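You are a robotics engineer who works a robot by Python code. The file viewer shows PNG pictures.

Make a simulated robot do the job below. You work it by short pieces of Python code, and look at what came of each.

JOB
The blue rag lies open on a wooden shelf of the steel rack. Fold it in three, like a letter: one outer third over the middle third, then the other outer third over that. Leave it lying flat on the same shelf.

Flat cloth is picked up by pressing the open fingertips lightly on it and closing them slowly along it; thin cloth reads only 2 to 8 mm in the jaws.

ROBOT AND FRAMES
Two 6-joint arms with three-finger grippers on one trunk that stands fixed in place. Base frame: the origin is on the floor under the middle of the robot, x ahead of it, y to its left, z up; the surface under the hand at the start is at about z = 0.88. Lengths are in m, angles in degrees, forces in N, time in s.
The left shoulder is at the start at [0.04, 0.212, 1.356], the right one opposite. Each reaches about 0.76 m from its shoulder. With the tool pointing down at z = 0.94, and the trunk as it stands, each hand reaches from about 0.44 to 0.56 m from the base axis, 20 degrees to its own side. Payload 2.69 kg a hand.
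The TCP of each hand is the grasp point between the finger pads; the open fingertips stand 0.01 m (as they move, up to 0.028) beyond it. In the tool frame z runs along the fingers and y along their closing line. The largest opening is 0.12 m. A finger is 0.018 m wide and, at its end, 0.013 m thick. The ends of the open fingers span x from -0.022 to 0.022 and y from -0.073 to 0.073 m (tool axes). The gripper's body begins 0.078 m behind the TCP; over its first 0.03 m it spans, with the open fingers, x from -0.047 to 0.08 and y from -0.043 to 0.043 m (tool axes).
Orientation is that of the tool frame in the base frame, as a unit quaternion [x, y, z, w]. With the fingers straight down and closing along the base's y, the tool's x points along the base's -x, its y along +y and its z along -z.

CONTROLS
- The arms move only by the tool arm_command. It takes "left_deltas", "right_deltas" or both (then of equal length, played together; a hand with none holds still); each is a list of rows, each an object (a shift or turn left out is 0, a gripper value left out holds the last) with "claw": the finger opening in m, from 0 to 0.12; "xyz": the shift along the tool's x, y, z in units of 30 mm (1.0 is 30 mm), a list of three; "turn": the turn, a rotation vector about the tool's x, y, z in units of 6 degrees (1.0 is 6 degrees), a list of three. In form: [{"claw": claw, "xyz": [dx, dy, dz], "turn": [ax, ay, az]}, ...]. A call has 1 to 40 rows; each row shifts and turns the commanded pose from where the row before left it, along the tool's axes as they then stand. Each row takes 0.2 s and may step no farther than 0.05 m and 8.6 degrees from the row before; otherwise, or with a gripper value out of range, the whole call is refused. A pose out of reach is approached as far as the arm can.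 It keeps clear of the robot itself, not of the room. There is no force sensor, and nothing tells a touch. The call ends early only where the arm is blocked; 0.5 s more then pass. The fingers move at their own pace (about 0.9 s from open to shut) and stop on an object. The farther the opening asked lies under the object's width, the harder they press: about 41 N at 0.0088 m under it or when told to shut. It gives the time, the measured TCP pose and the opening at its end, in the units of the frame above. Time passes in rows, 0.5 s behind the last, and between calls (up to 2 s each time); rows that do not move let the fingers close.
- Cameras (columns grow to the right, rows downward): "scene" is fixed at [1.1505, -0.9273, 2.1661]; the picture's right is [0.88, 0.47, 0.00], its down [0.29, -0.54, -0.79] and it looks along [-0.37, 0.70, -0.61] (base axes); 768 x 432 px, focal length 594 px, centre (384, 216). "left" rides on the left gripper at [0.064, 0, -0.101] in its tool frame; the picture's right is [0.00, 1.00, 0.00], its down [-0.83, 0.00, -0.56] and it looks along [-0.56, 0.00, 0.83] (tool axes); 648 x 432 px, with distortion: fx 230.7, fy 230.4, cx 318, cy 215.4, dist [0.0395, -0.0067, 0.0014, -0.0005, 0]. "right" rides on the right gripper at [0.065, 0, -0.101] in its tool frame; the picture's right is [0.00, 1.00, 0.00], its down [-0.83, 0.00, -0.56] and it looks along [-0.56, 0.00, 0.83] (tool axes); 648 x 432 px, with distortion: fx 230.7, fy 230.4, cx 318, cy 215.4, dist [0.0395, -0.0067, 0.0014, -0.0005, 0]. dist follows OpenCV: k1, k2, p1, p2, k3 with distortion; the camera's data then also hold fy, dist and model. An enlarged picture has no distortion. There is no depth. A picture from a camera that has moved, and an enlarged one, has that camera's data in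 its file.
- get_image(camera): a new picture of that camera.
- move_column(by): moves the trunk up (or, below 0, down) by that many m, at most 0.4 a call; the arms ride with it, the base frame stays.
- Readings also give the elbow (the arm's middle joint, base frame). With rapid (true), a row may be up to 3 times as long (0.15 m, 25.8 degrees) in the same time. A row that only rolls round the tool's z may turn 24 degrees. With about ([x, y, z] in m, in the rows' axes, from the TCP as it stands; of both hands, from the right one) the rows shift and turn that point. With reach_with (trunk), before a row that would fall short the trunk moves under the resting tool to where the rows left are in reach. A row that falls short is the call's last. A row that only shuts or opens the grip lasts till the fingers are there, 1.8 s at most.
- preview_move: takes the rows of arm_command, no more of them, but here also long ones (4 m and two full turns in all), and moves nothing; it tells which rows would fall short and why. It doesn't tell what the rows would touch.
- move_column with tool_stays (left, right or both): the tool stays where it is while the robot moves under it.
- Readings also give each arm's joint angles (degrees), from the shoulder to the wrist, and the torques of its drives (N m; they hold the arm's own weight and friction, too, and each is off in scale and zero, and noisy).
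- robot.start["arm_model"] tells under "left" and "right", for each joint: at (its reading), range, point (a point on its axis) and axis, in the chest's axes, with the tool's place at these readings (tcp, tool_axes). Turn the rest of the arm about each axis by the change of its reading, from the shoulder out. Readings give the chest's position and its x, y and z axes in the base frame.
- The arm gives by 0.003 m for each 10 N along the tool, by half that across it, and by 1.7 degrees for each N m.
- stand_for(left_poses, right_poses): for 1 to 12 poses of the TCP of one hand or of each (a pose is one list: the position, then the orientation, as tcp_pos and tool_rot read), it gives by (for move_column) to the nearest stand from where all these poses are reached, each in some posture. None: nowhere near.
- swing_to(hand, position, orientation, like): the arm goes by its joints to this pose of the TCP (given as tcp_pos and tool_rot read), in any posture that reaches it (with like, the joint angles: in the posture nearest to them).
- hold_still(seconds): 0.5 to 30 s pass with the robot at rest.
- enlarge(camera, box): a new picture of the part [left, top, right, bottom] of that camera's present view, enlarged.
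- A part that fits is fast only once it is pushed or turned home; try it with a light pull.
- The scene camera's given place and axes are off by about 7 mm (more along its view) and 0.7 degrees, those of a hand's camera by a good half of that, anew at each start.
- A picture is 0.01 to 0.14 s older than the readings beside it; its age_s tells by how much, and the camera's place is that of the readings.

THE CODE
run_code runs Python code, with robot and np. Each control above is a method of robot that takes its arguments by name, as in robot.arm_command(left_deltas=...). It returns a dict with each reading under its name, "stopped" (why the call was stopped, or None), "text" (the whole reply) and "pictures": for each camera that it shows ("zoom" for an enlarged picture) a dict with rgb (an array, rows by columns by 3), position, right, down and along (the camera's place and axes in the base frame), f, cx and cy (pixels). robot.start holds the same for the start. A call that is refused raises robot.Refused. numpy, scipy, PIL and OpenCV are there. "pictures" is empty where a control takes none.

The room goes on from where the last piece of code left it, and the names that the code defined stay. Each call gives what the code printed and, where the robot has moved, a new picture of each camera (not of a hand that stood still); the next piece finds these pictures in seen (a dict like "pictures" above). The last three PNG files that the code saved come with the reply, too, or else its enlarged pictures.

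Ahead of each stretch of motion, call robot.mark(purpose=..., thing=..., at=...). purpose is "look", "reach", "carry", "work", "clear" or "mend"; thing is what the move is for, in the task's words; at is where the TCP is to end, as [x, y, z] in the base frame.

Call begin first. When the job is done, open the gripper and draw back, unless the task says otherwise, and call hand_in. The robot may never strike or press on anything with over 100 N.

Request:
begin()

```text
The code runs in /workdir/runs/start0.
time_s: 0.0
left_tcp_pos: [0.5222, 0.3879, 1.1358]
left_tool_rot: [0.0, 1.0, 0.0, 0.0]
left_width: 0.1199
left_joint angles: [68.0, 21.5, 0.0, 46.0, 8.7, -115.2, -16.3]
left_joint torques: [14.35, 2.17, 1.36, 5.3, 0.05, -0.08, 0.03]
left_elbow: [0.3054, 0.3209, 1.2822]
right_tcp_pos: [0.5526, -0.2108, 1.136]
right_tool_rot: [0.0, 1.0, -0.001, -0.001]
right_width: 0.12
right_joint angles: [69.8, 0.0, 0.0, 45.3, 0.0, -115.2, 0.0]
right_joint torques: [21.86, 0.32, -1.0, 7.29, 0.04, 0.08, -0.25]
right_elbow: [0.3218, -0.2102, 1.2797]
trunk travel left (down, up): [-0.483, 0.015]
chest position: [-0.0001, 0.0011, 1.3557]
chest axes: [[1.0, 0.0, -0.0003], [0.0, 1.0, -0.0001], [0.0003, 0.0001, 1.0]]
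at 0 s; pictures: scene, right, left
```

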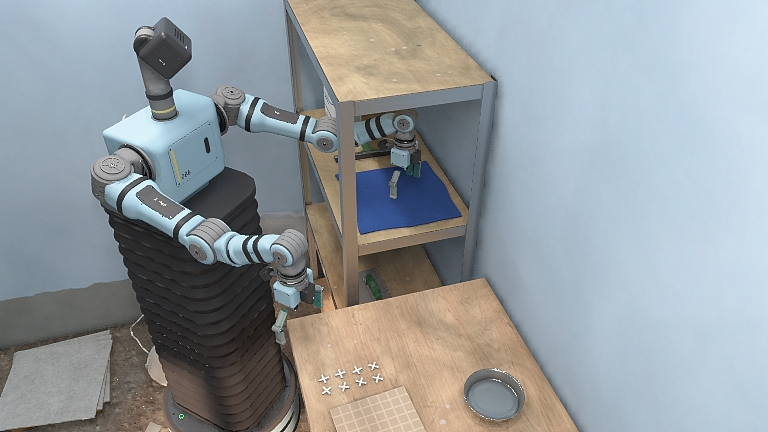

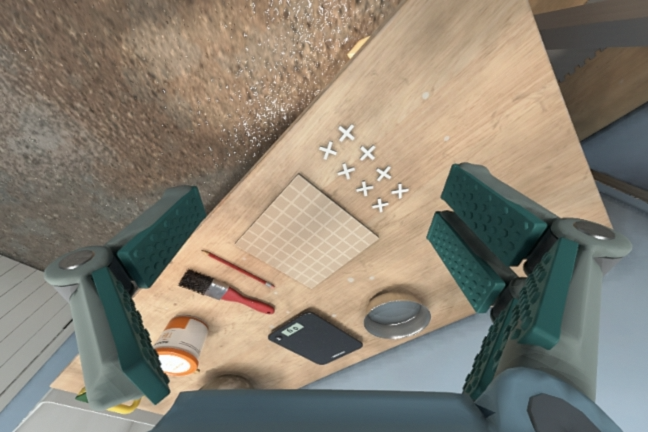

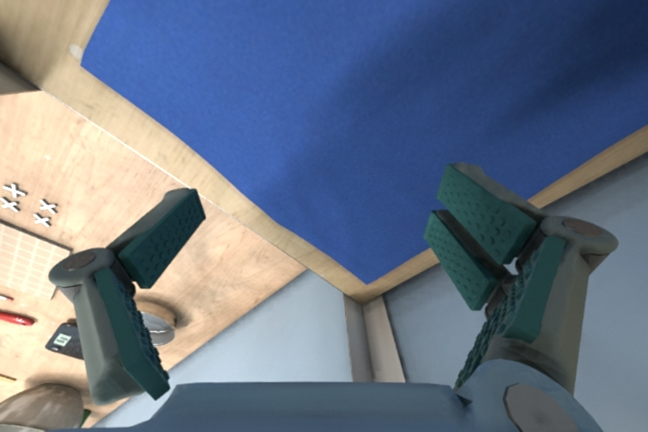

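```python
import pprint
s=robot.start
print(s.keys())
for k,v in s['pictures'].items():
    print(k,{a:b for a,b in v.items() if a!='rgb'})
pprint.pprint(s['arm_model'])
z=robot.enlarge(camera='scene',box=[290,100,510,270])
print(z['text'])
```

```text
dict_keys(['stopped', 'text', 'time_s', 'left_tcp_pos', 'left_tool_rot', 'left_width', 'left_joint angles', 'left_joint torques', 'left_elbow', 'right_tcp_pos', 'right_tool_rot', 'right_width', 'right_joint angles', 'right_joint torques', 'right_elbow', 'trunk travel left (down, up)', 'chest position', 'chest axes', 'pictures', 'arm_model'])
scene {'position': array([ 1.1505, -0.9273,  2.1661]), 'right': array([0.8835, 0.4684, 0.    ]), 'down': array([ 0.2853, -0.5381, -0.7931]), 'along': array([-0.3715,  0.7007, -0.6091]), 'f': 593.5, 'cx': 384.0, 'cy': 216.0, 'age_s': 0.04}
right {'position': array([ 0.4873, -0.2118,  1.237 ]), 'right': array([-3.6e-03,  1.0e+00,  4.0e-04]), 'down': array([0.8324, 0.0028, 0.5542]), 'along': array([ 0.5542,  0.0023, -0.8324]), 'f': 230.7, 'cx': 318.0, 'cy': 215.4, 'fy': 230.4, 'dist': array([ 0.0395, -0.0067,  0.0014, -0.0005,  0.    ]), 'model': 'radial', 'age_s': 0.023}
left {'position': array([0.4567, 0.3873, 1.2367]), 'right': array([ 0.0041,  1.    , -0.0013]), 'down': array([ 0.8312, -0.0027,  0.5558]), 'along': array([ 0.5558, -0.0034, -0.8312]), 'f': 230.7, 'cx': 318.0, 'cy': 215.4, 'fy': 230.4, 'dist': array([ 0.0395, -0.0067,  0.0014, -0.0005,  0.    ]), 'model': 'radial', 'age_s': 0.034}
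{'left': {'at': [68.01, 21.51, 0.0, 46.01, 8.75, -115.17, -16.34],
          'axis': [[0.0, -1.0, -0.0001],
                   [0.3743, -0.0001, 0.9273],
                   [0.0, 0.0, 0.0],
                   [0.34, -0.9303, -0.1373],
                   [-0.8685, -0.2546, -0.4253],
                   [0.2812, -0.9597, 0.0003],
                   [-0.0002, 0.0003, 1.0]],
          'point': [[0.0397, 0.1472, 0.0001],
                    [0.0397, 0.2119, 0.0001],
                    [0.1155, 0.2442, -0.0305],
                    [0.3029, 0.3194, -0.0762],
                    [0.3793, 0.3462, -0.0685],
                    [0.5204, 0.3875, 0.0006],
                    [0.5204, 0.3875, -0.0544]],
          'range': [[-66.0, 170.0],
                    [-23.0, 147.0],
                    [0.0, 0.0],
                    [2.0, 144.0],
                    [-164.0, 164.0],
                    [-115.0, 115.0],
                    [-172.0, 172.0]],
          'slides': [False, False, False, False, False, False, False],
          'tcp': [0.5204, 0.3875, -0.2198],
          'tool_axes': [[-1.0, 0.0002, -0.0002],
                        [0.0002, 1.0, -0.0003],
                        [0.0002, -0.0003, -1.0]]},
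 'right': {'at': [69.77, 0.0, 0.0, 45.35, 0.01, -115.17, 0.03],
           'axis': [[0.0, -1.0, -0.0001],
                    [-0.3456, 0.0001, -0.9384],
                    [0.0, 0.0, 0.0],
                    [-0.0001, -1.0, -0.0001],
                    [0.9053, -0.0001, 0.4247],
                    [0.0, -1.0, -0.0003],
                    [-0.0006, 0.0003, -1.0]],
           'point': [[0.0397, -0.1475, 0.0001],
                     [0.0397, -0.2122, 0.0001],
                     [0.1222, -0.2122, -0.0303],
                     [0.3243, -0.2122, -0.0752],
                     [0.4053, -0.2122, -0.0678],
                     [0.5523, -0.2122, 0.0012],
                     [0.5523, -0.2122, -0.0538]],
           'range': [[-66.0, 170.0],
                     [-23.0, 147.0],
                     [0.0, 0.0],
                     [2.0, 144.0],
                     [-164.0, 164.0],
                     [-115.0, 115.0],
                     [-172.0, 172.0]],
           'slides': [False, False, False, False, False, False, False],
           'tcp': [0.5522, -0.2122, -0.2192],
           'tool_axes': [[-1.0, 0.0004, 0.0006],
                         [0.0004, 1.0, 0.0003],
                         [-0.0006, 0.0003, -1.0]]}}
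2.54 times; it has an f, cx and cy of its own
at 0 s; pictures: 002_zoom.png
```

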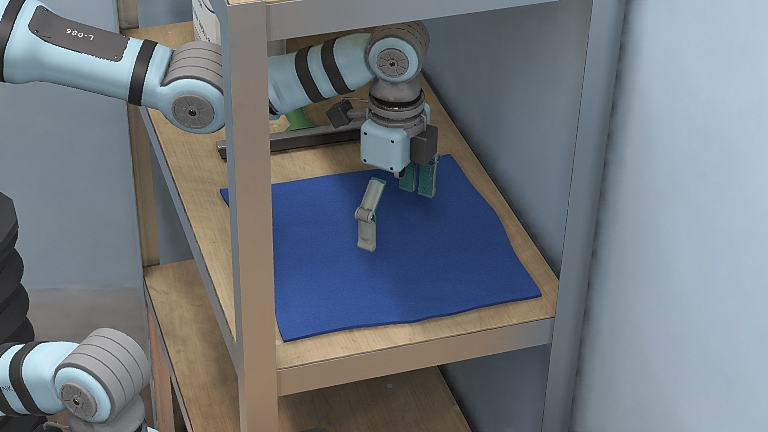

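```python
import cv2
from PIL import Image
from scipy.spatial.transform import Rotation as R
def ray(p,u,v):
    if 'dist' in p and p.get('dist') is not None:
        K=np.array([[p['f'],0,p['cx']],[0,p.get('fy',p['f']),p['cy']],[0,0,1.]])
        x,y=cv2.undistortPoints(np.array([[[u,v]]],float),K,np.array(p['dist'],float)).ravel()
    else:
        x=(u-p['cx'])/p['f'];y=(v-p['cy'])/p.get('fy',p['f'])
    d=x*np.array(p['right'])+y*np.array(p['down'])+np.array(p['along'])
    return np.array(p['position']),d/np.linalg.norm(d)
def onz(p,u,v,z):
    o,d=ray(p,u,v);return o+d*(z-o[2])/d[2]
def proj(p,P):
    q=np.array(P,float)-p['position']
    c=np.array([q@p['right'],q@p['down'],q@p['along']])
    if 'dist' in p and p.get('dist') is not None:
        K=np.array([[p['f'],0,p['cx']],[0,p.get('fy',p['f']),p['cy']],[0,0,1.]])
        return cv2.projectPoints(c[None],np.zeros(3),np.zeros(3),K,np.array(p['dist'],float))[0].ravel()
    return np.array([p['cx']+p['f']*c[0]/c[2],p['cy']+p.get('fy',p['f'])*c[1]/c[2]])
def tri(*rays):
    A=np.zeros((3,3));b=np.zeros(3)
    for o,d in rays:
        M=np.eye(3)-np.outer(d,d);A+=M;b+=M@o
    P=np.linalg.solve(A,b)
    return P,[np.linalg.norm(np.cross(P-o,d)) for o,d in rays]
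np.set_printoptions(precision=4,suppress=True)
Z0=z['pictures']['zoom'];L0=s['pictures']['left'];S0=s['pictures']['scene'];R0=s['pictures']['right']
print({a:b for a,b in Z0.items() if a!='rgb'})
print(tri(ray(Z0,283,340),ray(L0,80,64)))
print(tri(ray(Z0,541,295),ray(L0,367,284)))
za=robot.enlarge(camera='scene',box=[345,180,480,256])['pictures']['zoom']
zb=robot.enlarge(camera='scene',box=[315,120,450,196])['pictures']['zoom']
zc=robot.enlarge(camera='scene',box=[230,0,560,186])['pictures']['zoom']
```

```text
{'position': array([ 1.1505, -0.9273,  2.1661]), 'right': array([0.8835, 0.4684, 0.    ]), 'down': array([ 0.2853, -0.5381, -0.7931]), 'along': array([-0.3715,  0.7007, -0.6091]), 'f': 1508.1, 'cx': 343.3, 'cy': 294.8, 'age_s': 0.04}
(array([0.4576, 0.237 , 1.0596]), [np.float64(0.0031971594558644566), np.float64(0.003197159455864474)])
(array([0.6837, 0.4502, 1.0556]), [np.float64(0.007826244130186207), np.float64(0.00782624413018624)])
at 0 s; pictures: 003_zoom.png, 004_zoom.png, 005_zoom.png
```

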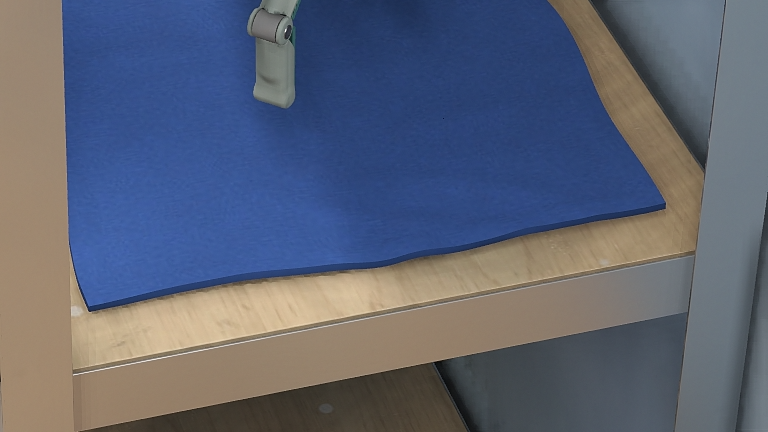

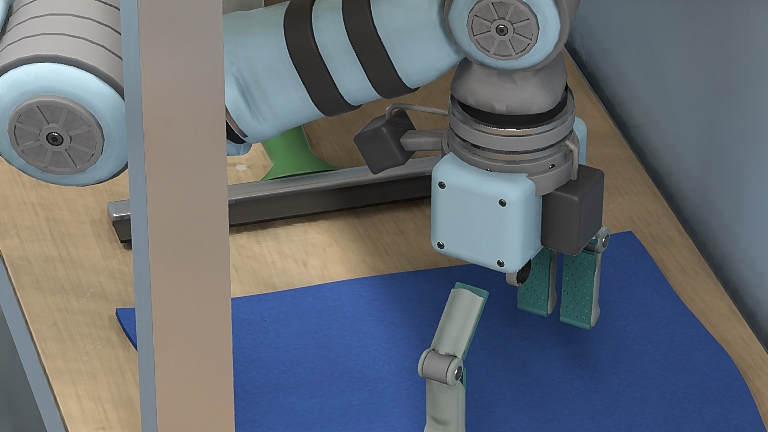

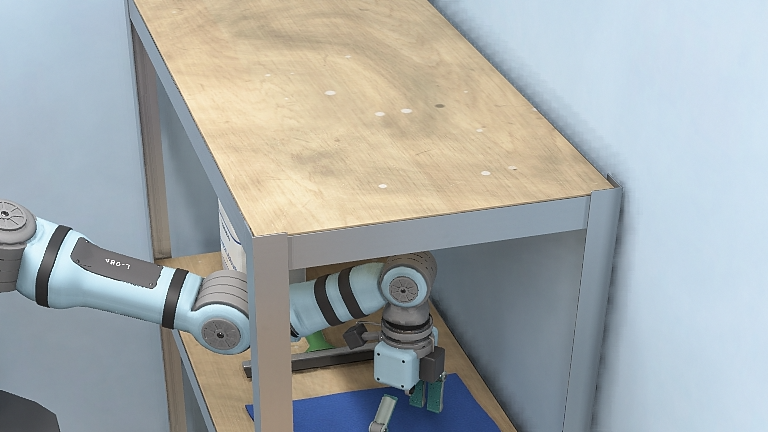

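```python
for zz in [1.05,1.057,1.065]:
    print(zz)
    C={'near-front':onz(za,89,306,zz),'near-back':onz(za,665,204,zz),'far-front':onz(zb,116,309,zz),'far-back':onz(zb,632,231,zz)}
    for k,v in C.items():print(k,v)
    v=list(C.values())
    print(np.linalg.norm(v[0]-v[1]),np.linalg.norm(v[2]-v[3]),np.linalg.norm(v[0]-v[2]),np.linalg.norm(v[1]-v[3]))
    print('L',onz(L0,80,64,zz),onz(L0,367,284,zz))
zz=1.053
print('shelf near edge',onz(za,74,371,zz),onz(za,694,252,zz))
print('shelf front edge',onz(Z0,143,108,zz),onz(Z0,235,340,zz))
print('shelf back edge',onz(Z0,425,76,zz),onz(Z0,558,280,zz))
print('bar',onz(zb,122,247,zz),onz(zb,430,197,zz))
# fingers of left hand in scene
print(proj(zb,[0.5222,0.3879-0.066,1.126]),proj(za,[0.5222,0.3879-0.066,1.126]))
print(proj(zb,[0.5222+0.013,0.3879+0.066,1.126]),proj(zb,[0.5222-0.013,0.3879+0.066,1.126]))
for zt in [1.45,1.5,1.55,1.6]:
    print(zt,onz(zc,253,237,zt),onz(zc,620,186,zt),onz(zc,128,0,zt))
Image.fromarray(L0['rgb']).resize((1296,864),Image.LANCZOS).save('l0.png')
```

```text
1.05
near-front [0.4491 0.2472 1.05  ]
near-back [0.6822 0.4699 1.05  ]
far-front [0.2149 0.4845 1.05  ]
far-back [0.451  0.7082 1.05  ]
0.3223308165528258 0.32526511356652943 0.3333859140093482 0.3320896590740023
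L [0.4607 0.2306 1.05  ] [0.6813 0.4453 1.05  ]
1.057
near-front [0.4535 0.2398 1.057 ]
near-back [0.6851 0.4611 1.057 ]
far-front [0.2208 0.4756 1.057 ]
far-back [0.4554 0.698  1.057 ]
0.32030920942454916 0.3232251029985108 0.33129497108482037 0.33000684605230324
L [0.4606 0.2365 1.057 ] [0.6729 0.4431 1.057 ]
1.065
near-front [0.4585 0.2314 1.065 ]
near-back [0.6885 0.4511 1.065 ]
far-front [0.2275 0.4655 1.065 ]
far-back [0.4604 0.6863 1.065 ]
0.31799880127794705 0.32089366234934674 0.3289053220282172 0.3276264883132192
L [0.4604 0.2432 1.065 ] [0.6633 0.4406 1.065 ]
shelf near edge [0.4702 0.195  1.053 ] [0.7128 0.4342 1.053 ]
shelf front edge [0.0084 0.6091 1.053 ] [0.4006 0.2176 1.053 ]
shelf back edge [0.3281 0.8845 1.053 ] [0.6905 0.503  1.053 ]
bar [0.1846 0.5409 1.053 ] [0.3245 0.6808 1.053 ]
[450.6282 494.3039] [280.1282 153.2039]
[582.9924 372.6666] [539.8694 359.9729]
1.45 [0.3762 0.277  1.45  ] [0.6995 0.602  1.45  ] [-0.2421  0.9014  1.45  ]
1.5 [0.4303 0.1929 1.5   ] [0.731  0.4952 1.5   ] [-0.1449  0.7737  1.5   ]
1.55 [0.4843 0.1088 1.55  ] [0.7624 0.3884 1.55  ] [-0.0476  0.646   1.55  ]
1.6 [0.5384 0.0247 1.6   ] [0.7939 0.2816 1.6   ] [0.0496 0.5183 1.6   ]
at 0 s; pictures: l0.png
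```

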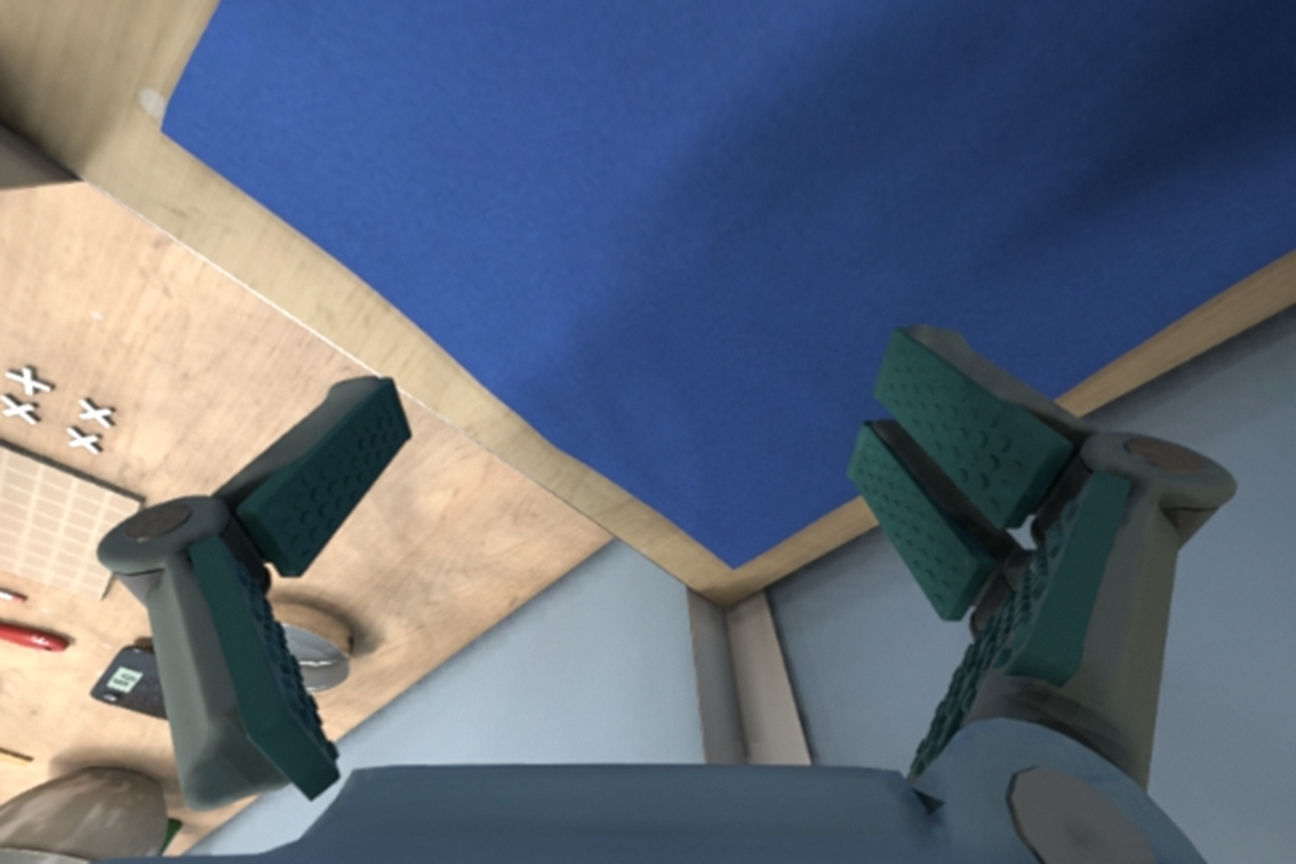

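```python
f1=robot.enlarge(camera='left',box=[110,170,290,290])['pictures']['zoom']
f2=robot.enlarge(camera='left',box=[340,150,560,297])['pictures']['zoom']
zd=robot.enlarge(camera='scene',box=[290,80,430,175])['pictures']['zoom']
for p in (f1,f2):print({a:b for a,b in p.items() if a!='rgb'},p['rgb'].shape)
```

```text
{'position': array([0.4567, 0.3873, 1.2367]), 'right': array([ 0.0041,  1.    , -0.0013]), 'down': array([ 0.8312, -0.0027,  0.5558]), 'along': array([ 0.5558, -0.0034, -0.8312]), 'f': 840.9, 'cx': 743.4, 'cy': 165.5, 'age_s': 0.034} (436, 648, 3)
{'position': array([0.4567, 0.3873, 1.2367]), 'right': array([ 0.0041,  1.    , -0.0013]), 'down': array([ 0.8312, -0.0027,  0.5558]), 'along': array([ 0.5558, -0.0034, -0.8312]), 'f': 686.8, 'cx': -57.8, 'cy': 194.5, 'age_s': 0.034} (436, 648, 3)
at 0 s; pictures: 006_zoom.png, 007_zoom.png, 008_zoom.png
```

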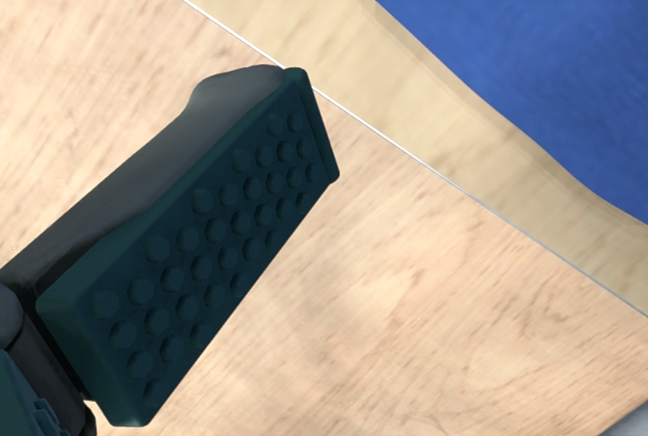

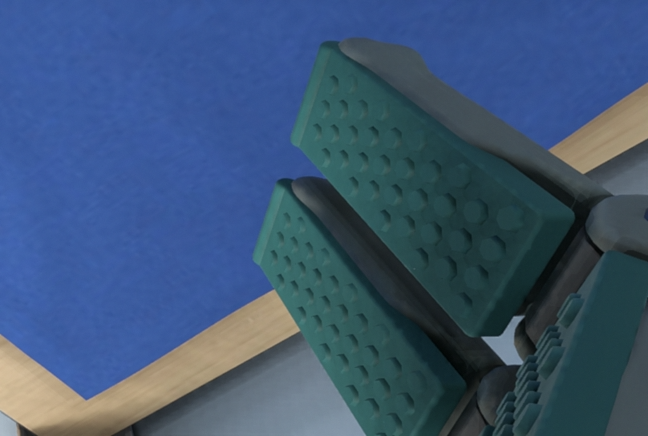

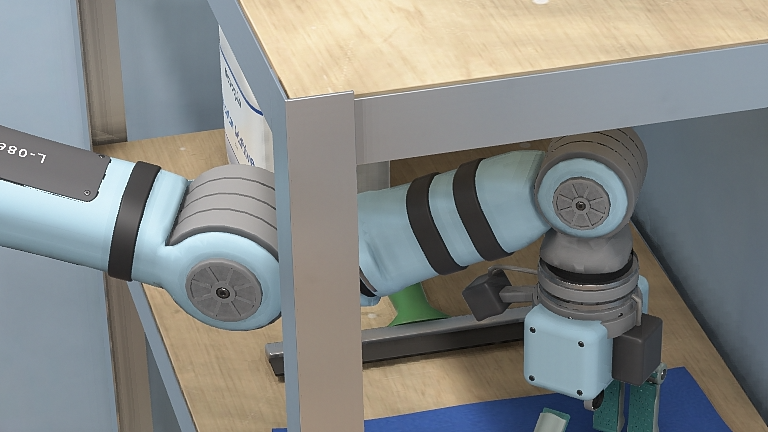

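```python
from scipy.optimize import least_squares
P0=np.array(s['left_tcp_pos']);Q0=R.from_quat(s['left_tool_rot'])
pts=[(f1,(303,69),(0.009,-0.06,0.01)),(f1,(339,178),(-0.009,-0.06,0.01)),(f2,(322,43),(0.022,0.06,0.01)),(f2,(291,143),(0.004,0.06,0.01)),(f2,(279,180),(-0.004,0.06,0.01)),(f2,(253,261),(-0.022,0.06,0.01))]
for p,uv,t in pts:
    o,d=ray(p,*uv);ot=Q0.inv().apply(o-P0);dt=Q0.inv().apply(d)
    print(uv,proj(p,P0+Q0.apply(t)),'on z=.01:',ot+dt*(0.01-ot[2])/dt[2],'on y:',ot+dt*(t[1]-ot[1])/dt[1])
print(ot)
AM=s['arm_model']['left']
def fk(q,chest=np.array([0,0.0011,1.3557]),AM=AM):
    Rm=np.eye(3);t=np.zeros(3);pp=[]
    for i in range(7):
        a=np.array(AM['axis'][i]);p=np.array(AM['point'][i])
        pp.append(Rm@p+t+chest)
        if np.linalg.norm(a)<.5: continue
        Ri=R.from_rotvec(a/np.linalg.norm(a)*np.radians(q[i]-AM['at'][i])).as_matrix()
        t=Rm@(p-Ri@p)+t;Rm=Rm@Ri
    return Rm@np.array(AM['tcp'])+t+chest,Rm@np.array(AM['tool_axes']).T,np.array(pp)
idx=[0,1,3,4,5,6]
def ik(P,Rm,q0,cz=1.3557):
    lo=np.array([AM['range'][i][0] for i in idx])-.3;hi=np.array([AM['range'][i][1] for i in idx])+.3
    def f(x):
        q=np.zeros(7);q[idx]=x
        p,r,_=fk(q,np.array([0,0.0011,cz]))
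        return np.r_[(p-P)*100,R.from_matrix(r@Rm.T).as_rotvec()*20]
    r=least_squares(f,np.clip(np.array(q0)[idx],lo+1e-3,hi-1e-3),bounds=(lo,hi))
    q=np.zeros(7);q[idx]=r.x
    return q,np.linalg.norm(r.fun),fk(q,np.array([0,0.0011,cz]))[2]
TH=np.radians(44.5)
U=np.array([np.cos(TH),np.sin(TH),0]);V=np.array([-np.sin(TH),np.cos(TH),0]);Zv=np.array([0,0,1.])
def uv(P):P=np.array(P);return np.stack([P@U,P@V,P@Zv],-1)
def W(u,v,z):return u*U+v*V+z*Zv
def ori(tilt=0,pitch=0,yaw=0):
    # tilt>0: wrist toward +v ; pitch>0: wrist toward -u (front)
    R0_=np.c_[-U,V,-Zv]
    return (R.from_rotvec(-U*np.radians(tilt))*R.from_rotvec(-V*np.radians(pitch))*R.from_rotvec(Zv*np.radians(yaw))).as_matrix()@R0_
q0=s['left_joint angles']
for name,P,o in [('g1',W(.645,-.14,1.08),ori()),('g1p',W(.645,-.14,1.08),ori(0,8)),('mid',W(.645,-.05,1.16),ori(25)),('end1',W(.645,.05,1.09),ori(45)),('end1b',W(.645,.05,1.09),ori(60)),('g2',W(.65,.15,1.08),ori()),('mid2',W(.65,.06,1.16),ori(-10)),('end2',W(.65,-.03,1.09),ori(-20)),('end2b',W(.65,-.03,1.09),ori(-35,20))]:
    for cz in [1.3557,1.30,1.24]:
        q,e,pp=ik(P,o,q0,cz)
        print(name,cz,q.round(0),round(e,2),'elbow',uv(pp[3]),'wrist',uv(pp[5]))
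for k,v in C.items():print(k,uv(v))
```

```text
(303, 69) [342.4343  66.8958] on z=.01: [ 0.0087 -0.0659  0.01  ] on y: [ 0.0138 -0.06   -0.0001]
(339, 178) [372.8813 168.3067] on z=.01: [-0.0109 -0.0659  0.01  ] on y: [-0.0039 -0.06   -0.0001]
(322, 43) [302.4334  42.8639] on z=.01: [0.022  0.0633 0.01  ] on y: [0.0242 0.06   0.0042]
(291, 143) [274.2679 136.3408] on z=.01: [0.0026 0.0635 0.01  ] on y: [0.006 0.06  0.004]
(279, 180) [263.135  173.2893] on z=.01: [-0.0055  0.0634  0.01  ] on y: [-0.0017  0.06    0.0041]
(253, 261) [240.6604 247.8792] on z=.01: [-0.0255  0.0634  0.01  ] on y: [-0.0207  0.06    0.0041]
[ 0.0655 -0.0006 -0.1009]
g1 1.3557 [ 78.  15.   0.  12.   3. -90.  30.] 0.33 elbow [ 0.4325 -0.0199  1.3254] wrist [ 0.6408 -0.1377  1.3006]
g1 1.3 [ 84.  15.   0.  12.   1. -96.  30.] 0.14 elbow [ 0.4339 -0.0207  1.3003] wrist [ 0.6433 -0.1391  1.3004]
g1 1.24 [  91.   15.    0.   12.   -0. -102.   29.] 0.36 elbow [ 0.4323 -0.0198  1.2731] wrist [ 0.6403 -0.1374  1.3001]
g1p 1.3557 [  63.   14.    0.   45.    2. -101.   33.] 0.0 elbow [ 0.4171 -0.011   1.2507] wrist [ 0.6144 -0.1401  1.2983]
g1p 1.3 [  68.   14.    0.   47.    1. -109.   32.] 0.0 elbow [ 0.4237 -0.0161  1.2199] wrist [ 0.6144 -0.1401  1.2983]
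g1p 1.24 [  76.   14.    0.   45.   -1. -114.   31.] 0.0 elbow [ 0.4293 -0.023   1.1989] wrist [ 0.6144 -0.1401  1.2983]
mid 1.3557 [  53.   41.    0.   67.   52. -111.   38.] 0.0 elbow [0.4504 0.126  1.2453] wrist [0.645  0.0431 1.3598]
mid 1.3 [  60.   42.    0.   68.   53. -115.   40.] 0.92 elbow [0.4592 0.1212 1.2143] wrist [0.6426 0.0498 1.3525]
mid 1.24 [  93.   34.    0.   24.   25. -115.   20.] 2.95 elbow [0.4644 0.0723 1.2816] wrist [0.6871 0.0336 1.3638]
end1 1.3557 [ 20.  63.   0.  61. 100. -80.  17.] 0.0 elbow [0.411  0.2611 1.2401] wrist [0.645  0.2058 1.2459]
end1 1.3 [ 22.  68.   0.  66. 103. -84.  24.] 0.0 elbow [0.4163 0.2705 1.2094] wrist [0.645  0.2058 1.2459]
end1 1.24 [ 32.  70.   0.  67. 100. -91.  30.] 0.0 elbow [0.4253 0.2666 1.1694] wrist [0.645  0.2058 1.2459]
end1b 1.3557 [ 18.  61.   0.  50. 117. -80.   2.] 0.0 elbow [0.4071 0.2591 1.2303] wrist [0.645  0.2408 1.2003]
end1b 1.3 [ 15.  68.   0.  58. 123. -78.  10.] 0.0 elbow [0.4078 0.2801 1.2036] wrist [0.645  0.2408 1.2003]
end1b 1.24 [ 17.  75.   0.  63. 125. -79.  17.] 0.0 elbow [0.4112 0.2906 1.174 ] wrist [0.645  0.2408 1.2003]
g2 1.3557 [  33.   58.    0.   66.   48. -109.   24.] 0.0 elbow [0.4292 0.2238 1.24  ] wrist [0.65   0.1499 1.3004]
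g2 1.3 [  38.   61.    0.   70.   51. -115.   25.] 0.65 elbow [0.4353 0.2303 1.2055] wrist [0.6443 0.1554 1.2978]
g2 1.24 [  85.   48.    0.   21.    4. -115.   -2.] 3.84 elbow [0.4712 0.1415 1.2524] wrist [0.7067 0.1531 1.2997]
mid2 1.3557 [  77.   33.    0.   29.   -3. -115.   11.] 3.12 elbow [0.465  0.0675 1.3262] wrist [0.6945 0.013  1.3729]
mid2 1.3 [  91.   32.    0.   16.  -11. -115.    9.] 3.08 elbow [0.4636 0.0627 1.3328] wrist [0.6947 0.0131 1.3775]
mid2 1.24 [ 107.   31.    0.    2.  -19. -112.    9.] 2.1 elbow [0.4492 0.0696 1.3398] wrist [0.6802 0.0162 1.3798]
end2 1.3557 [  69.   19.    0.   30.  -12. -109.   23.] 0.0 elbow [0.4362 0.0038 1.283 ] wrist [ 0.65   -0.1054  1.2971]
end2 1.3 [  75.   19.    0.   31.  -14. -115.   20.] 0.15 elbow [0.4408 0.0006 1.2539] wrist [ 0.6519 -0.1063  1.2968]
end2 1.24 [  87.   19.    0.   19.  -19. -115.   19.] 0.37 elbow [ 0.4423 -0.004   1.2542] wrist [ 0.6551 -0.1076  1.2968]
end2b 1.3557 [  52.   11.    0.   59.  -35. -110.   17.] 0.0 elbow [ 0.3902 -0.0067  1.1997] wrist [ 0.5747 -0.1489  1.2596]
end2b 1.3 [  57.   11.    0.   61.  -38. -115.   11.] 0.34 elbow [ 0.4001 -0.015   1.1667] wrist [ 0.5766 -0.1509  1.2575]
end2b 1.24 [  68.   11.    0.   52.  -42. -115.    8.] 2.05 elbow [ 0.4133 -0.0313  1.1568] wrist [ 0.5917 -0.1625  1.2507]
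near-front [ 0.4893 -0.1563  1.065 ]
near-back [ 0.8072 -0.1608  1.065 ]
far-front [0.4885 0.1726 1.065 ]
far-back [0.8094 0.1668 1.065 ]
at 0 s; pictures: none, as the robot has not moved
```

```python
g1=robot.enlarge(camera='right',box=[110,170,290,290])['pictures']['zoom']
g2=robot.enlarge(camera='right',box=[340,150,560,297])['pictures']['zoom']
ze=robot.enlarge(camera='scene',box=[250,280,480,409])['pictures']['zoom']
```

```text
at 0 s; pictures: 009_zoom.png, 010_zoom.png, 011_zoom.png
```

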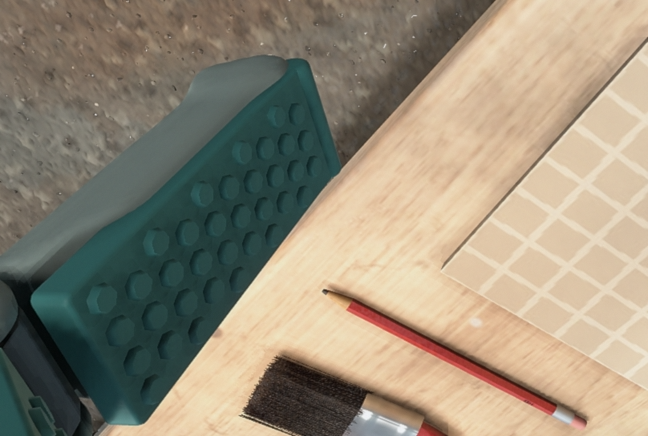

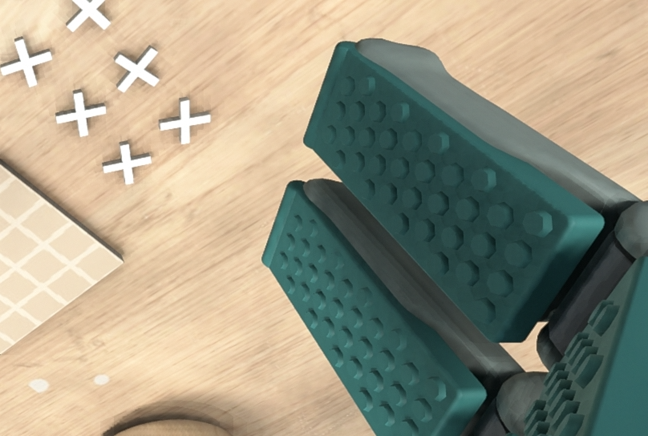

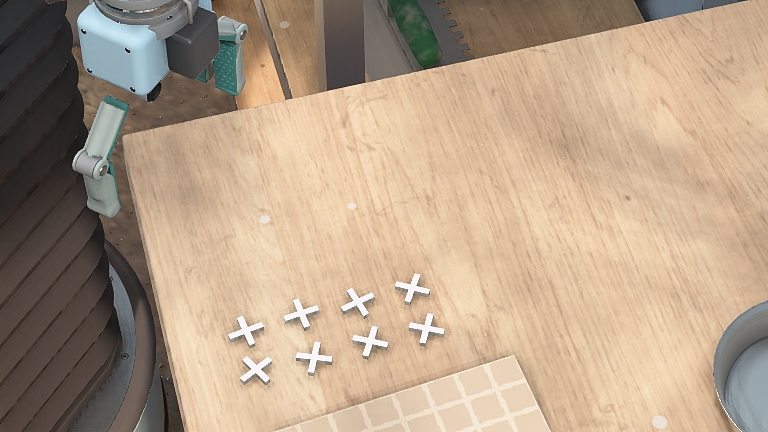

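```python
g3=robot.enlarge(camera='right',box=[280,110,450,223])['pictures']['zoom']
f3=robot.enlarge(camera='left',box=[0,20,200,240])['pictures']['zoom']
f4=robot.enlarge(camera='left',box=[280,220,440,327])['pictures']['zoom']
```

```text
at 0 s; pictures: 012_zoom.png, 013_zoom.png, 014_zoom.png
```

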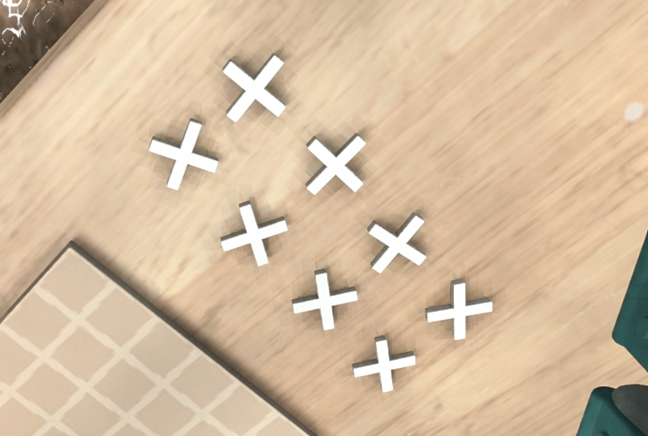

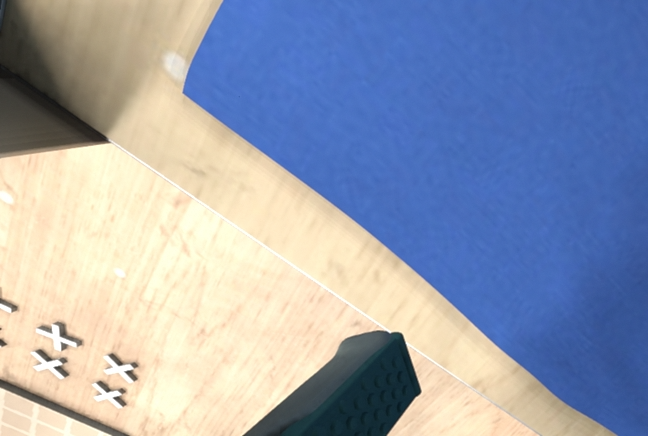

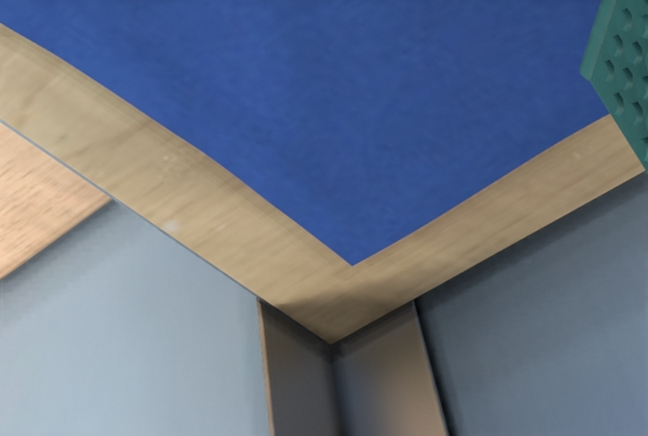

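```python
PR=np.array(s['right_tcp_pos']);QR=R.from_quat(s['right_tool_rot'])
def corr(p,c):
    # c: 3 shift (cam axes, m), 3 rot (cam axes, rad)
    M=np.c_[p['right'],p['down'],p['along']]
    M2=M@R.from_rotvec(c[3:6]).as_matrix()
    q=dict(p);q['position']=np.array(p['position'])+M@c[:3];q['right'],q['down'],q['along']=M2.T
    return q
obs={'A':[('s',ze,246,330),('r',g3,254,88)],'B':[('s',ze,301,313),('r',g3,335,164)],'C':[('s',ze,357,302),('r',g3,397,243),('l',f3,58,337)],'D':[('s',ze,413,287),('r',g3,460,310),('l',f3,120,368)],
'E':[('s',ze,256,369),('r',g3,184,155)],'F':[('s',ze,314,357),('r',g3,254,234)],'G':[('s',ze,370,341),('r',g3,325,300),('l',f3,49,365)],'H':[('s',ze,427,328),('r',g3,384,364),('l',f3,108,394)],
'tile':[('s',ze,514,355),('r',g2,123,261)],'sp1':[('s',ze,351,206),('l',f3,120,273)],'sp2':[('s',ze,264,219),('r',g3,634,111),('l',f3,5,197)],
'NF':[('s',za,89,305),('l',f3,183,93)],'NB':[('s',za,665,203),('l',f4,353,265)],'spot':[('s',za,76,311),('l',f3,174,66)]}
tips=[('l',f1,303,69,'L',.009,-1),('l',f1,339,178,'L',-.009,-1),('l',f2,322,43,'L',.022,1),('l',f2,291,143,'L',.004,1),('l',f2,279,180,'L',-.004,1),('l',f2,253,261,'L',-.022,1),
('r',g1,305,60,'R',.009,-1),('r',g1,341,173,'R',-.009,-1),('r',g2,337,43,'R',.022,1),('r',g2,304,143,'R',.004,1),('r',g2,290,182,'R',-.004,1),('r',g2,262,262,'R',-.022,1),
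('s',zb,519,309,'L',.022,1),('s',zb,548,316,'L',.004,1),('s',zb,561,321,'L',-.004,1),('s',zb,590,328,'L',-.022,1),('s',ze,215,89,'R',-.004,1),('s',ze,236,95,'R',-.022,1)]
names=list(obs)
X0=np.array([tri(*[ray(o[1],o[2],o[3]) for o in obs[n]])[0] for n in names])
def res(x,fix=None):
    cs={'s':x[0:6],'l':x[6:12],'r':x[12:18]};tz,ty=x[18],x[19];X=x[20:].reshape(-1,3);r=[]
    for n,P in zip(names,X):
        for c,p,u,v in obs[n]: r+=list((proj(corr(p,cs[c]),P)-[u,v])/1.5)
    for c,p,u,v,h,tx,sg in tips:
        P=(P0+Q0.apply([tx,sg*ty,tz])) if h=='L' else (PR+QR.apply([tx,sg*ty,tz]))
        r+=list((proj(corr(p,cs[c]),P)-[u,v])/3)
    r+=list(x[0:3]/[.006,.006,.01])+list(x[3:6]/.01)
    for k in (6,12): r+=list(x[k:k+3]/[.003,.003,.005])+list(x[k+3:k+6]/.006)
    r+=[(tz-.01)/(.01 if fix is None else 1e-4),(ty-.06)/.002]
    zs=X[:8,2];r+=list((zs-zs.mean())/.0005)
    r+=[(X[names.index('NF'),2]-X[names.index('NB'),2])/.002]
    return np.array(r)
for fix in (1,None):
    sol=least_squares(res,np.r_[np.zeros(18),.01,.06,X0.ravel()],x_scale=.01,kwargs=dict(fix=fix))
    x=sol.x;print('cost',sol.cost);print(x[:18].reshape(3,6),x[18:20])
    sd=np.sqrt(np.diag(np.linalg.inv(sol.jac.T@sol.jac)));print(sd[18:20])
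    for n,P,d in zip(names,x[20:].reshape(-1,3),sd[20:].reshape(-1,3)):print(n,P,uv(P),d)
```

```text
cost 1438.0904297468696
[[-0.0036  0.0028  0.008  -0.0138  0.0048 -0.0147]
 [-0.0014 -0.0006  0.0067  0.0033  0.0181 -0.0124]
 [-0.0056 -0.0008  0.0078  0.0017  0.0361 -0.0386]] [0.01   0.0612]
[0.0001 0.0005]
A [ 0.5766 -0.166   0.8766] [ 0.2949 -0.5226  0.8766] [0.0012 0.0011 0.002 ]
B [ 0.6049 -0.1297  0.8763] [ 0.3406 -0.5165  0.8763] [0.0012 0.0012 0.002 ]
C [ 0.64   -0.097   0.8762] [ 0.3885 -0.5178  0.8762] [0.0013 0.0012 0.0019]
D [ 0.6702 -0.0625  0.8764] [ 0.4343 -0.5143  0.8764] [0.0013 0.0013 0.0019]
E [ 0.6039 -0.1912  0.8767] [ 0.2967 -0.5596  0.8767] [0.0012 0.0011 0.002 ]
F [ 0.6364 -0.1591  0.8765] [ 0.3424 -0.5595  0.8765] [0.0013 0.0011 0.002 ]
G [ 0.6681 -0.1235  0.8763] [ 0.39   -0.5564  0.8763] [0.0013 0.0012 0.002 ]
H [ 0.6995 -0.091   0.8764] [ 0.4351 -0.5551  0.8764] [0.0014 0.0013 0.0019]
tile [ 0.7709 -0.0795  0.8774] [ 0.4941 -0.597   0.8774] [0.0016 0.0016 0.0024]
sp1 [ 0.5913 -0.0152  0.8785] [ 0.4111 -0.4253  0.8785] [0.0014 0.0014 0.002 ]
sp2 [ 0.5579 -0.0442  0.9087] [ 0.3669 -0.4226  0.9087] [0.001  0.0013 0.0017]
NF [0.4675 0.2262 1.0373] [ 0.492  -0.1663  1.0373] [0.0007 0.0008 0.0011]
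NB [0.6944 0.453  1.0355] [ 0.8128 -0.1636  1.0355] [0.001  0.0008 0.0011]
spot [0.4601 0.2236 1.0329] [ 0.4848 -0.163   1.0329] [0.0007 0.0008 0.0012]
cost 1436.4177869555213
[[-0.0042  0.0018  0.0067 -0.0121  0.0052 -0.0146]
 [-0.0012  0.002   0.0028  0.0025  0.0172 -0.0126]
 [-0.0057  0.0018  0.0039  0.001   0.0367 -0.0385]] [0.005 0.061]
[0.0027 0.0005]
A [ 0.5768 -0.166   0.882 ] [ 0.2951 -0.5227  0.882 ] [0.0012 0.0011 0.0036]
B [ 0.6051 -0.1297  0.8817] [ 0.3407 -0.5166  0.8817] [0.0012 0.0012 0.0036]
C [ 0.6401 -0.097   0.8816] [ 0.3886 -0.5178  0.8816] [0.0013 0.0012 0.0035]
D [ 0.6703 -0.0625  0.8819] [ 0.4343 -0.5144  0.8819] [0.0013 0.0013 0.0035]
E [ 0.604  -0.1911  0.8821] [ 0.2969 -0.5596  0.8821] [0.0012 0.0011 0.0036]
F [ 0.6364 -0.159   0.8819] [ 0.3425 -0.5595  0.8819] [0.0013 0.0011 0.0036]
G [ 0.6682 -0.1234  0.8817] [ 0.39   -0.5564  0.8817] [0.0013 0.0012 0.0036]
H [ 0.6994 -0.091   0.8818] [ 0.4351 -0.5551  0.8818] [0.0014 0.0013 0.0035]
tile [ 0.7707 -0.0795  0.8829] [ 0.494  -0.5969  0.8829] [0.0016 0.0016 0.0038]
sp1 [ 0.5914 -0.0151  0.8838] [ 0.4112 -0.4253  0.8838] [0.0014 0.0014 0.0035]
sp2 [ 0.5581 -0.0443  0.9139] [ 0.367  -0.4227  0.9139] [0.001  0.0013 0.0033]
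NF [0.4677 0.2263 1.0422] [ 0.4922 -0.1664  1.0422] [0.0007 0.0008 0.0029]
NB [0.6943 0.4528 1.0406] [ 0.8126 -0.1637  1.0406] [0.001  0.0008 0.003 ]
spot [0.4602 0.2236 1.0378] [ 0.485  -0.1631  1.0378] [0.0007 0.0008 0.0029]
at 0 s; pictures: none, as the robot has not moved
```

```python
obs['sp2']=[('s',ze,264,219),('l',f3,5,197)]
obs['sp1']=[('s',ze,351,206),('l',f3,120,273),('r',g3,634,111)]
X0=np.array([tri(*[ray(o[1],o[2],o[3]) for o in obs[n]])[0] for n in names])
for fix in (1,None):
    sol=least_squares(res,np.r_[np.zeros(18),.01,.06,X0.ravel()],x_scale=.01,kwargs=dict(fix=fix))
    x=sol.x;print('cost',sol.cost);print(x[:18].reshape(3,6),x[18:20])
    sd=np.sqrt(np.diag(np.linalg.inv(sol.jac.T@sol.jac)));print(sd[18:20])
    for n,P,d in list(zip(names,x[20:].reshape(-1,3),sd[20:].reshape(-1,3)))[6:]:print(n,P,uv(P),d)
print(sol.fun.round(1))
```

```text
cost 9.945489066417194
[[ 0.0024  0.0035 -0.0049 -0.0142 -0.0003 -0.0065]
 [ 0.0018 -0.0013  0.0075  0.0014 -0.003  -0.0019]
 [-0.0007 -0.0014  0.0093 -0.0024  0.0024 -0.0055]] [0.01   0.0605]
[0.0001 0.0005]
G [ 0.6674 -0.1331  0.8822] [ 0.3827 -0.5627  0.8822] [0.0013 0.0012 0.002 ]
H [ 0.6996 -0.1021  0.8821] [ 0.4274 -0.5632  0.8821] [0.0014 0.0013 0.0019]
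tile [ 0.7716 -0.0936  0.8848] [ 0.4847 -0.6076  0.8848] [0.0016 0.0015 0.0023]
sp1 [ 0.5861 -0.0226  0.879 ] [ 0.4022 -0.4269  0.879 ] [0.0012 0.0013 0.0018]
sp2 [ 0.5304 -0.0694  0.8794] [ 0.3296 -0.4213  0.8794] [0.0014 0.0015 0.002 ]
NF [0.4644 0.2245 1.0353] [ 0.4886 -0.1654  1.0353] [0.0007 0.0008 0.0011]
NB [0.6949 0.4486 1.0347] [ 0.8101 -0.1671  1.0347] [0.001  0.0008 0.0011]
spot [0.4568 0.2219 1.0306] [ 0.4813 -0.1619  1.0306] [0.0007 0.0008 0.0012]
cost 7.662224589217188
[[ 0.0018  0.0023 -0.0063 -0.0123  0.0001 -0.0064]
 [ 0.0019  0.0018  0.003   0.0005 -0.0041 -0.002 ]
 [-0.0008  0.0017  0.0048 -0.0032  0.0032 -0.0053]] [0.0041 0.0603]
[0.0027 0.0005]
G [ 0.6674 -0.133   0.8886] [ 0.3828 -0.5627  0.8886] [0.0013 0.0012 0.0036]
H [ 0.6996 -0.1021  0.8885] [ 0.4274 -0.5632  0.8885] [0.0014 0.0013 0.0035]
tile [ 0.7714 -0.0936  0.8912] [ 0.4846 -0.6075  0.8912] [0.0016 0.0015 0.0038]
sp1 [ 0.5863 -0.0227  0.8852] [ 0.4023 -0.4271  0.8852] [0.0012 0.0013 0.0034]
sp2 [ 0.5305 -0.0693  0.8856] [ 0.3298 -0.4213  0.8856] [0.0014 0.0015 0.0036]
NF [0.4646 0.2246 1.0411] [ 0.4888 -0.1654  1.0411] [0.0007 0.0008 0.0029]
NB [0.6947 0.4484 1.0407] [ 0.8098 -0.1672  1.0407] [0.001  0.0008 0.003 ]
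spot [0.457  0.222  1.0364] [ 0.4815 -0.162   1.0364] [0.0007 0.0008 0.0029]
[-0.1  0.5  0.2 -0.   0.   0.2  0.1 -0.   0.3 -0.  -0.   0.  -0.2 -0.2
 -0.3  0.1  0.1  0.   0.1  0.3  0.1  0.1  0.  -0.1  0.   0.   0.  -0.
  0.1 -0.1 -0.   0.2 -0.1 -0.4 -0.6  0.   0.1  0.1  0.1  0.5  0.  -0.
 -0.  -0.   0.5 -0.3 -0.1 -0.4 -0.2  0.   0.1  0.  -0.  -0.   0.5  0.2
 -0.1 -0.3  0.  -0.1 -0.  -0.  -0.8 -0.3  0.2  0.4  0.1  0.6 -0.   0.
  0.2 -0.3 -0.1 -0.3 -0.2  0.4  0.1 -0.4  0.2  0.9 -0.3 -0.1  0.3 -0.4
 -0.3 -0.2 -0.2 -0.1 -0.  -0.4 -0.3 -0.4 -0.   0.2  0.  -0.1  0.4  0.5
  0.2 -0.8  0.4  0.2  0.3  0.4 -0.6 -1.2  0.  -0.6  0.6  0.6  0.6  0.1
 -0.7 -0.3 -0.3  0.6  1.  -0.5  0.5 -0.9 -0.6  0.2  0.1  0.  -0.  -0.
  0.1  0.  -0.  -0.2  0.2]
at 0 s; pictures: none, as the robot has not moved
```

```python
sol=least_squares(res,np.r_[np.zeros(18),.01,.06,X0.ravel()],x_scale=.01,kwargs=dict(fix=1));x=sol.x
CS,CL=x[0:6].copy(),x[6:12].copy()
cs=lambda p:corr(p,CS)
cl=lambda p:corr(p,CL)
TH=np.radians(44.3)
U=np.array([np.cos(TH),np.sin(TH),0]);V=np.array([-np.sin(TH),np.cos(TH),0])
ZS=1.031
def projN(p,P):
    q=P-p['position'];c=np.stack([q@p['right'],q@p['down'],q@p['along']],-1)
    a=c[...,0]/c[...,2];b=c[...,1]/c[...,2]
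    if p.get('dist') is not None:
        k1,k2,p1,p2,k3=p['dist'];r2=a*a+b*b;k=1+k1*r2+k2*r2*r2
        a,b=a*k+2*p1*a*b+p2*(r2+2*a*a),b*k+p1*(r2+2*b*b)+2*p2*a*b
        a=np.where(r2>4,1e4,a)
    a=np.where(c[...,2]<=0,1e4,a)
    return p['cx']+p['f']*a,p['cy']+p.get('fy',p['f'])*b
def ortho(p,z,name=None,ur=(.42,.88),vr=(-.22,.28),k=1600):
    # columns: -v (near edge to the right), rows: -u (back at the top)
    vv=np.arange(vr[1],vr[0],-1/k);uu=np.arange(ur[1],ur[0],-1/k)
    Vv,Uu=np.meshgrid(vv,uu);P=Uu[...,None]*U+Vv[...,None]*V+z*Zv
    a,b=projN(p,P)
    im=cv2.remap(np.ascontiguousarray(p['rgb']),a.astype('f'),b.astype('f'),cv2.INTER_CUBIC)
    for g in np.arange(-.2,.9,.05):
        if vr[0]<g<vr[1]:
            c=int((vr[1]-g)*k);im[::4,c]=(255,255,0);cv2.putText(im,'%.2f'%g,(c+2,12),0,.4,(255,0,0),1)
        if ur[0]<g<ur[1]:
            c=int((ur[1]-g)*k);im[c,::4]=(255,255,0);cv2.putText(im,'%.2f'%g,(2,c-2),0,.4,(255,0,0),1)
    if name:Image.fromarray(im).save(name)
    return im
ortho(cs(Z0),1.035,'o1.png');ortho(cl(L0),1.035,'o2.png')
for n,p,a,b in [('NF',za,89,305),('NB',za,665,203),('FF',zb,116,309),('FB',zb,632,231)]:print(n,uv(onz(cs(p),a,b,1.035)))
print('post',uv(onz(cl(f3),108,141,ZS)),uv(onz(cl(f3),0,66,ZS)),'back corner',uv(onz(cl(f4),332,344,ZS)))
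print('front edge',uv(onz(cs(Z0),143,108,ZS)),uv(onz(cs(Z0),235,340,ZS)))
for zt in [1.46,1.48,1.5]:print(zt,uv(onz(cs(zd),286,99,zt)),uv(onz(cs(zd),354,92,zt)),uv(onz(cs(zc),620,186,zt)))
for zt in [1.42,1.44,1.46]:print('beam low',zt,uv(onz(cs(zd),358,164,zt)))
print('squeegee',uv(onz(cs(zb),122,247,ZS)),uv(onz(cs(zb),430,197,ZS)),'bag',uv(onz(cs(zd),228,165,ZS)),uv(onz(cs(zd),380,298,ZS)))
```

```text
NF [ 0.489  -0.1631  1.035 ]
NB [ 0.8103 -0.1648  1.035 ]
FF [0.4841 0.1609 1.035 ]
FB [0.8069 0.158  1.035 ]
post [ 0.4718 -0.2037  1.031 ] [ 0.4388 -0.2037  1.031 ] back corner [ 0.8417 -0.1966  1.031 ]
front edge [0.4236 0.3979 1.031 ] [ 0.435  -0.1435  1.031 ]
1.46 [ 0.4463 -0.1371  1.46  ] [ 0.4848 -0.1391  1.46  ] [ 0.8858 -0.1296  1.46  ]
1.48 [ 0.4387 -0.1749  1.48  ] [ 0.476  -0.1769  1.48  ] [ 0.8657 -0.1677  1.48  ]
1.5 [ 0.431  -0.2127  1.5   ] [ 0.4673 -0.2147  1.5   ] [ 0.8456 -0.2058  1.5   ]
beam low 1.42 [ 0.4836 -0.1489  1.42  ]
beam low 1.44 [ 0.4754 -0.1844  1.44  ]
beam low 1.46 [ 0.4671 -0.2199  1.46  ]
squeegee [0.5032 0.2312 1.031 ] [0.7005 0.2346 1.031 ] bag [0.5356 0.5699 1.031 ] [0.6081 0.3242 1.031 ]
at 0 s; pictures: o1.png, o2.png
```

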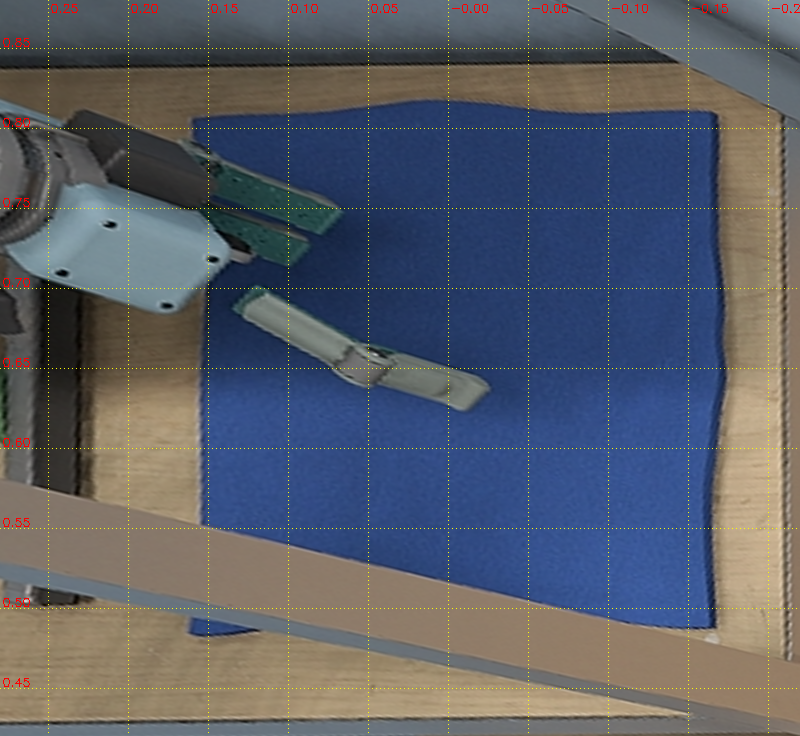

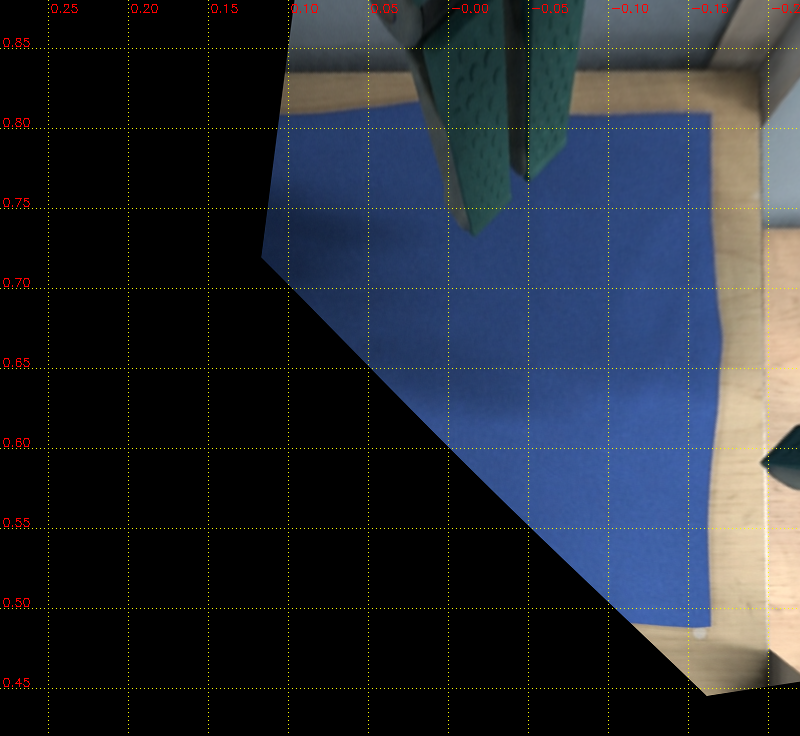

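```python
e1=robot.enlarge(camera='scene',box=[355,200,465,240])['pictures']['zoom']
e2=robot.enlarge(camera='left',box=[60,0,460,300])['pictures']['zoom']
im=ortho(cl(e2),1.035,None,ur=(.47,.83),vr=(-.2,.05),k=2400).astype(float)
g=cv2.GaussianBlur(im[...,2],(0,0),4);g=g-cv2.GaussianBlur(g,(0,0),30)
Image.fromarray(np.hstack([im.astype('uint8'),np.repeat(np.clip(128+g*20,0,255)[...,None],3,2).astype('uint8')])).save('a.png')
Image.fromarray(e1['rgb']).resize((e1['rgb'].shape[1]*2,e1['rgb'].shape[0]*2),Image.LANCZOS).save('b.png')
```

```text
at 0 s; pictures: a.png, b.png
```

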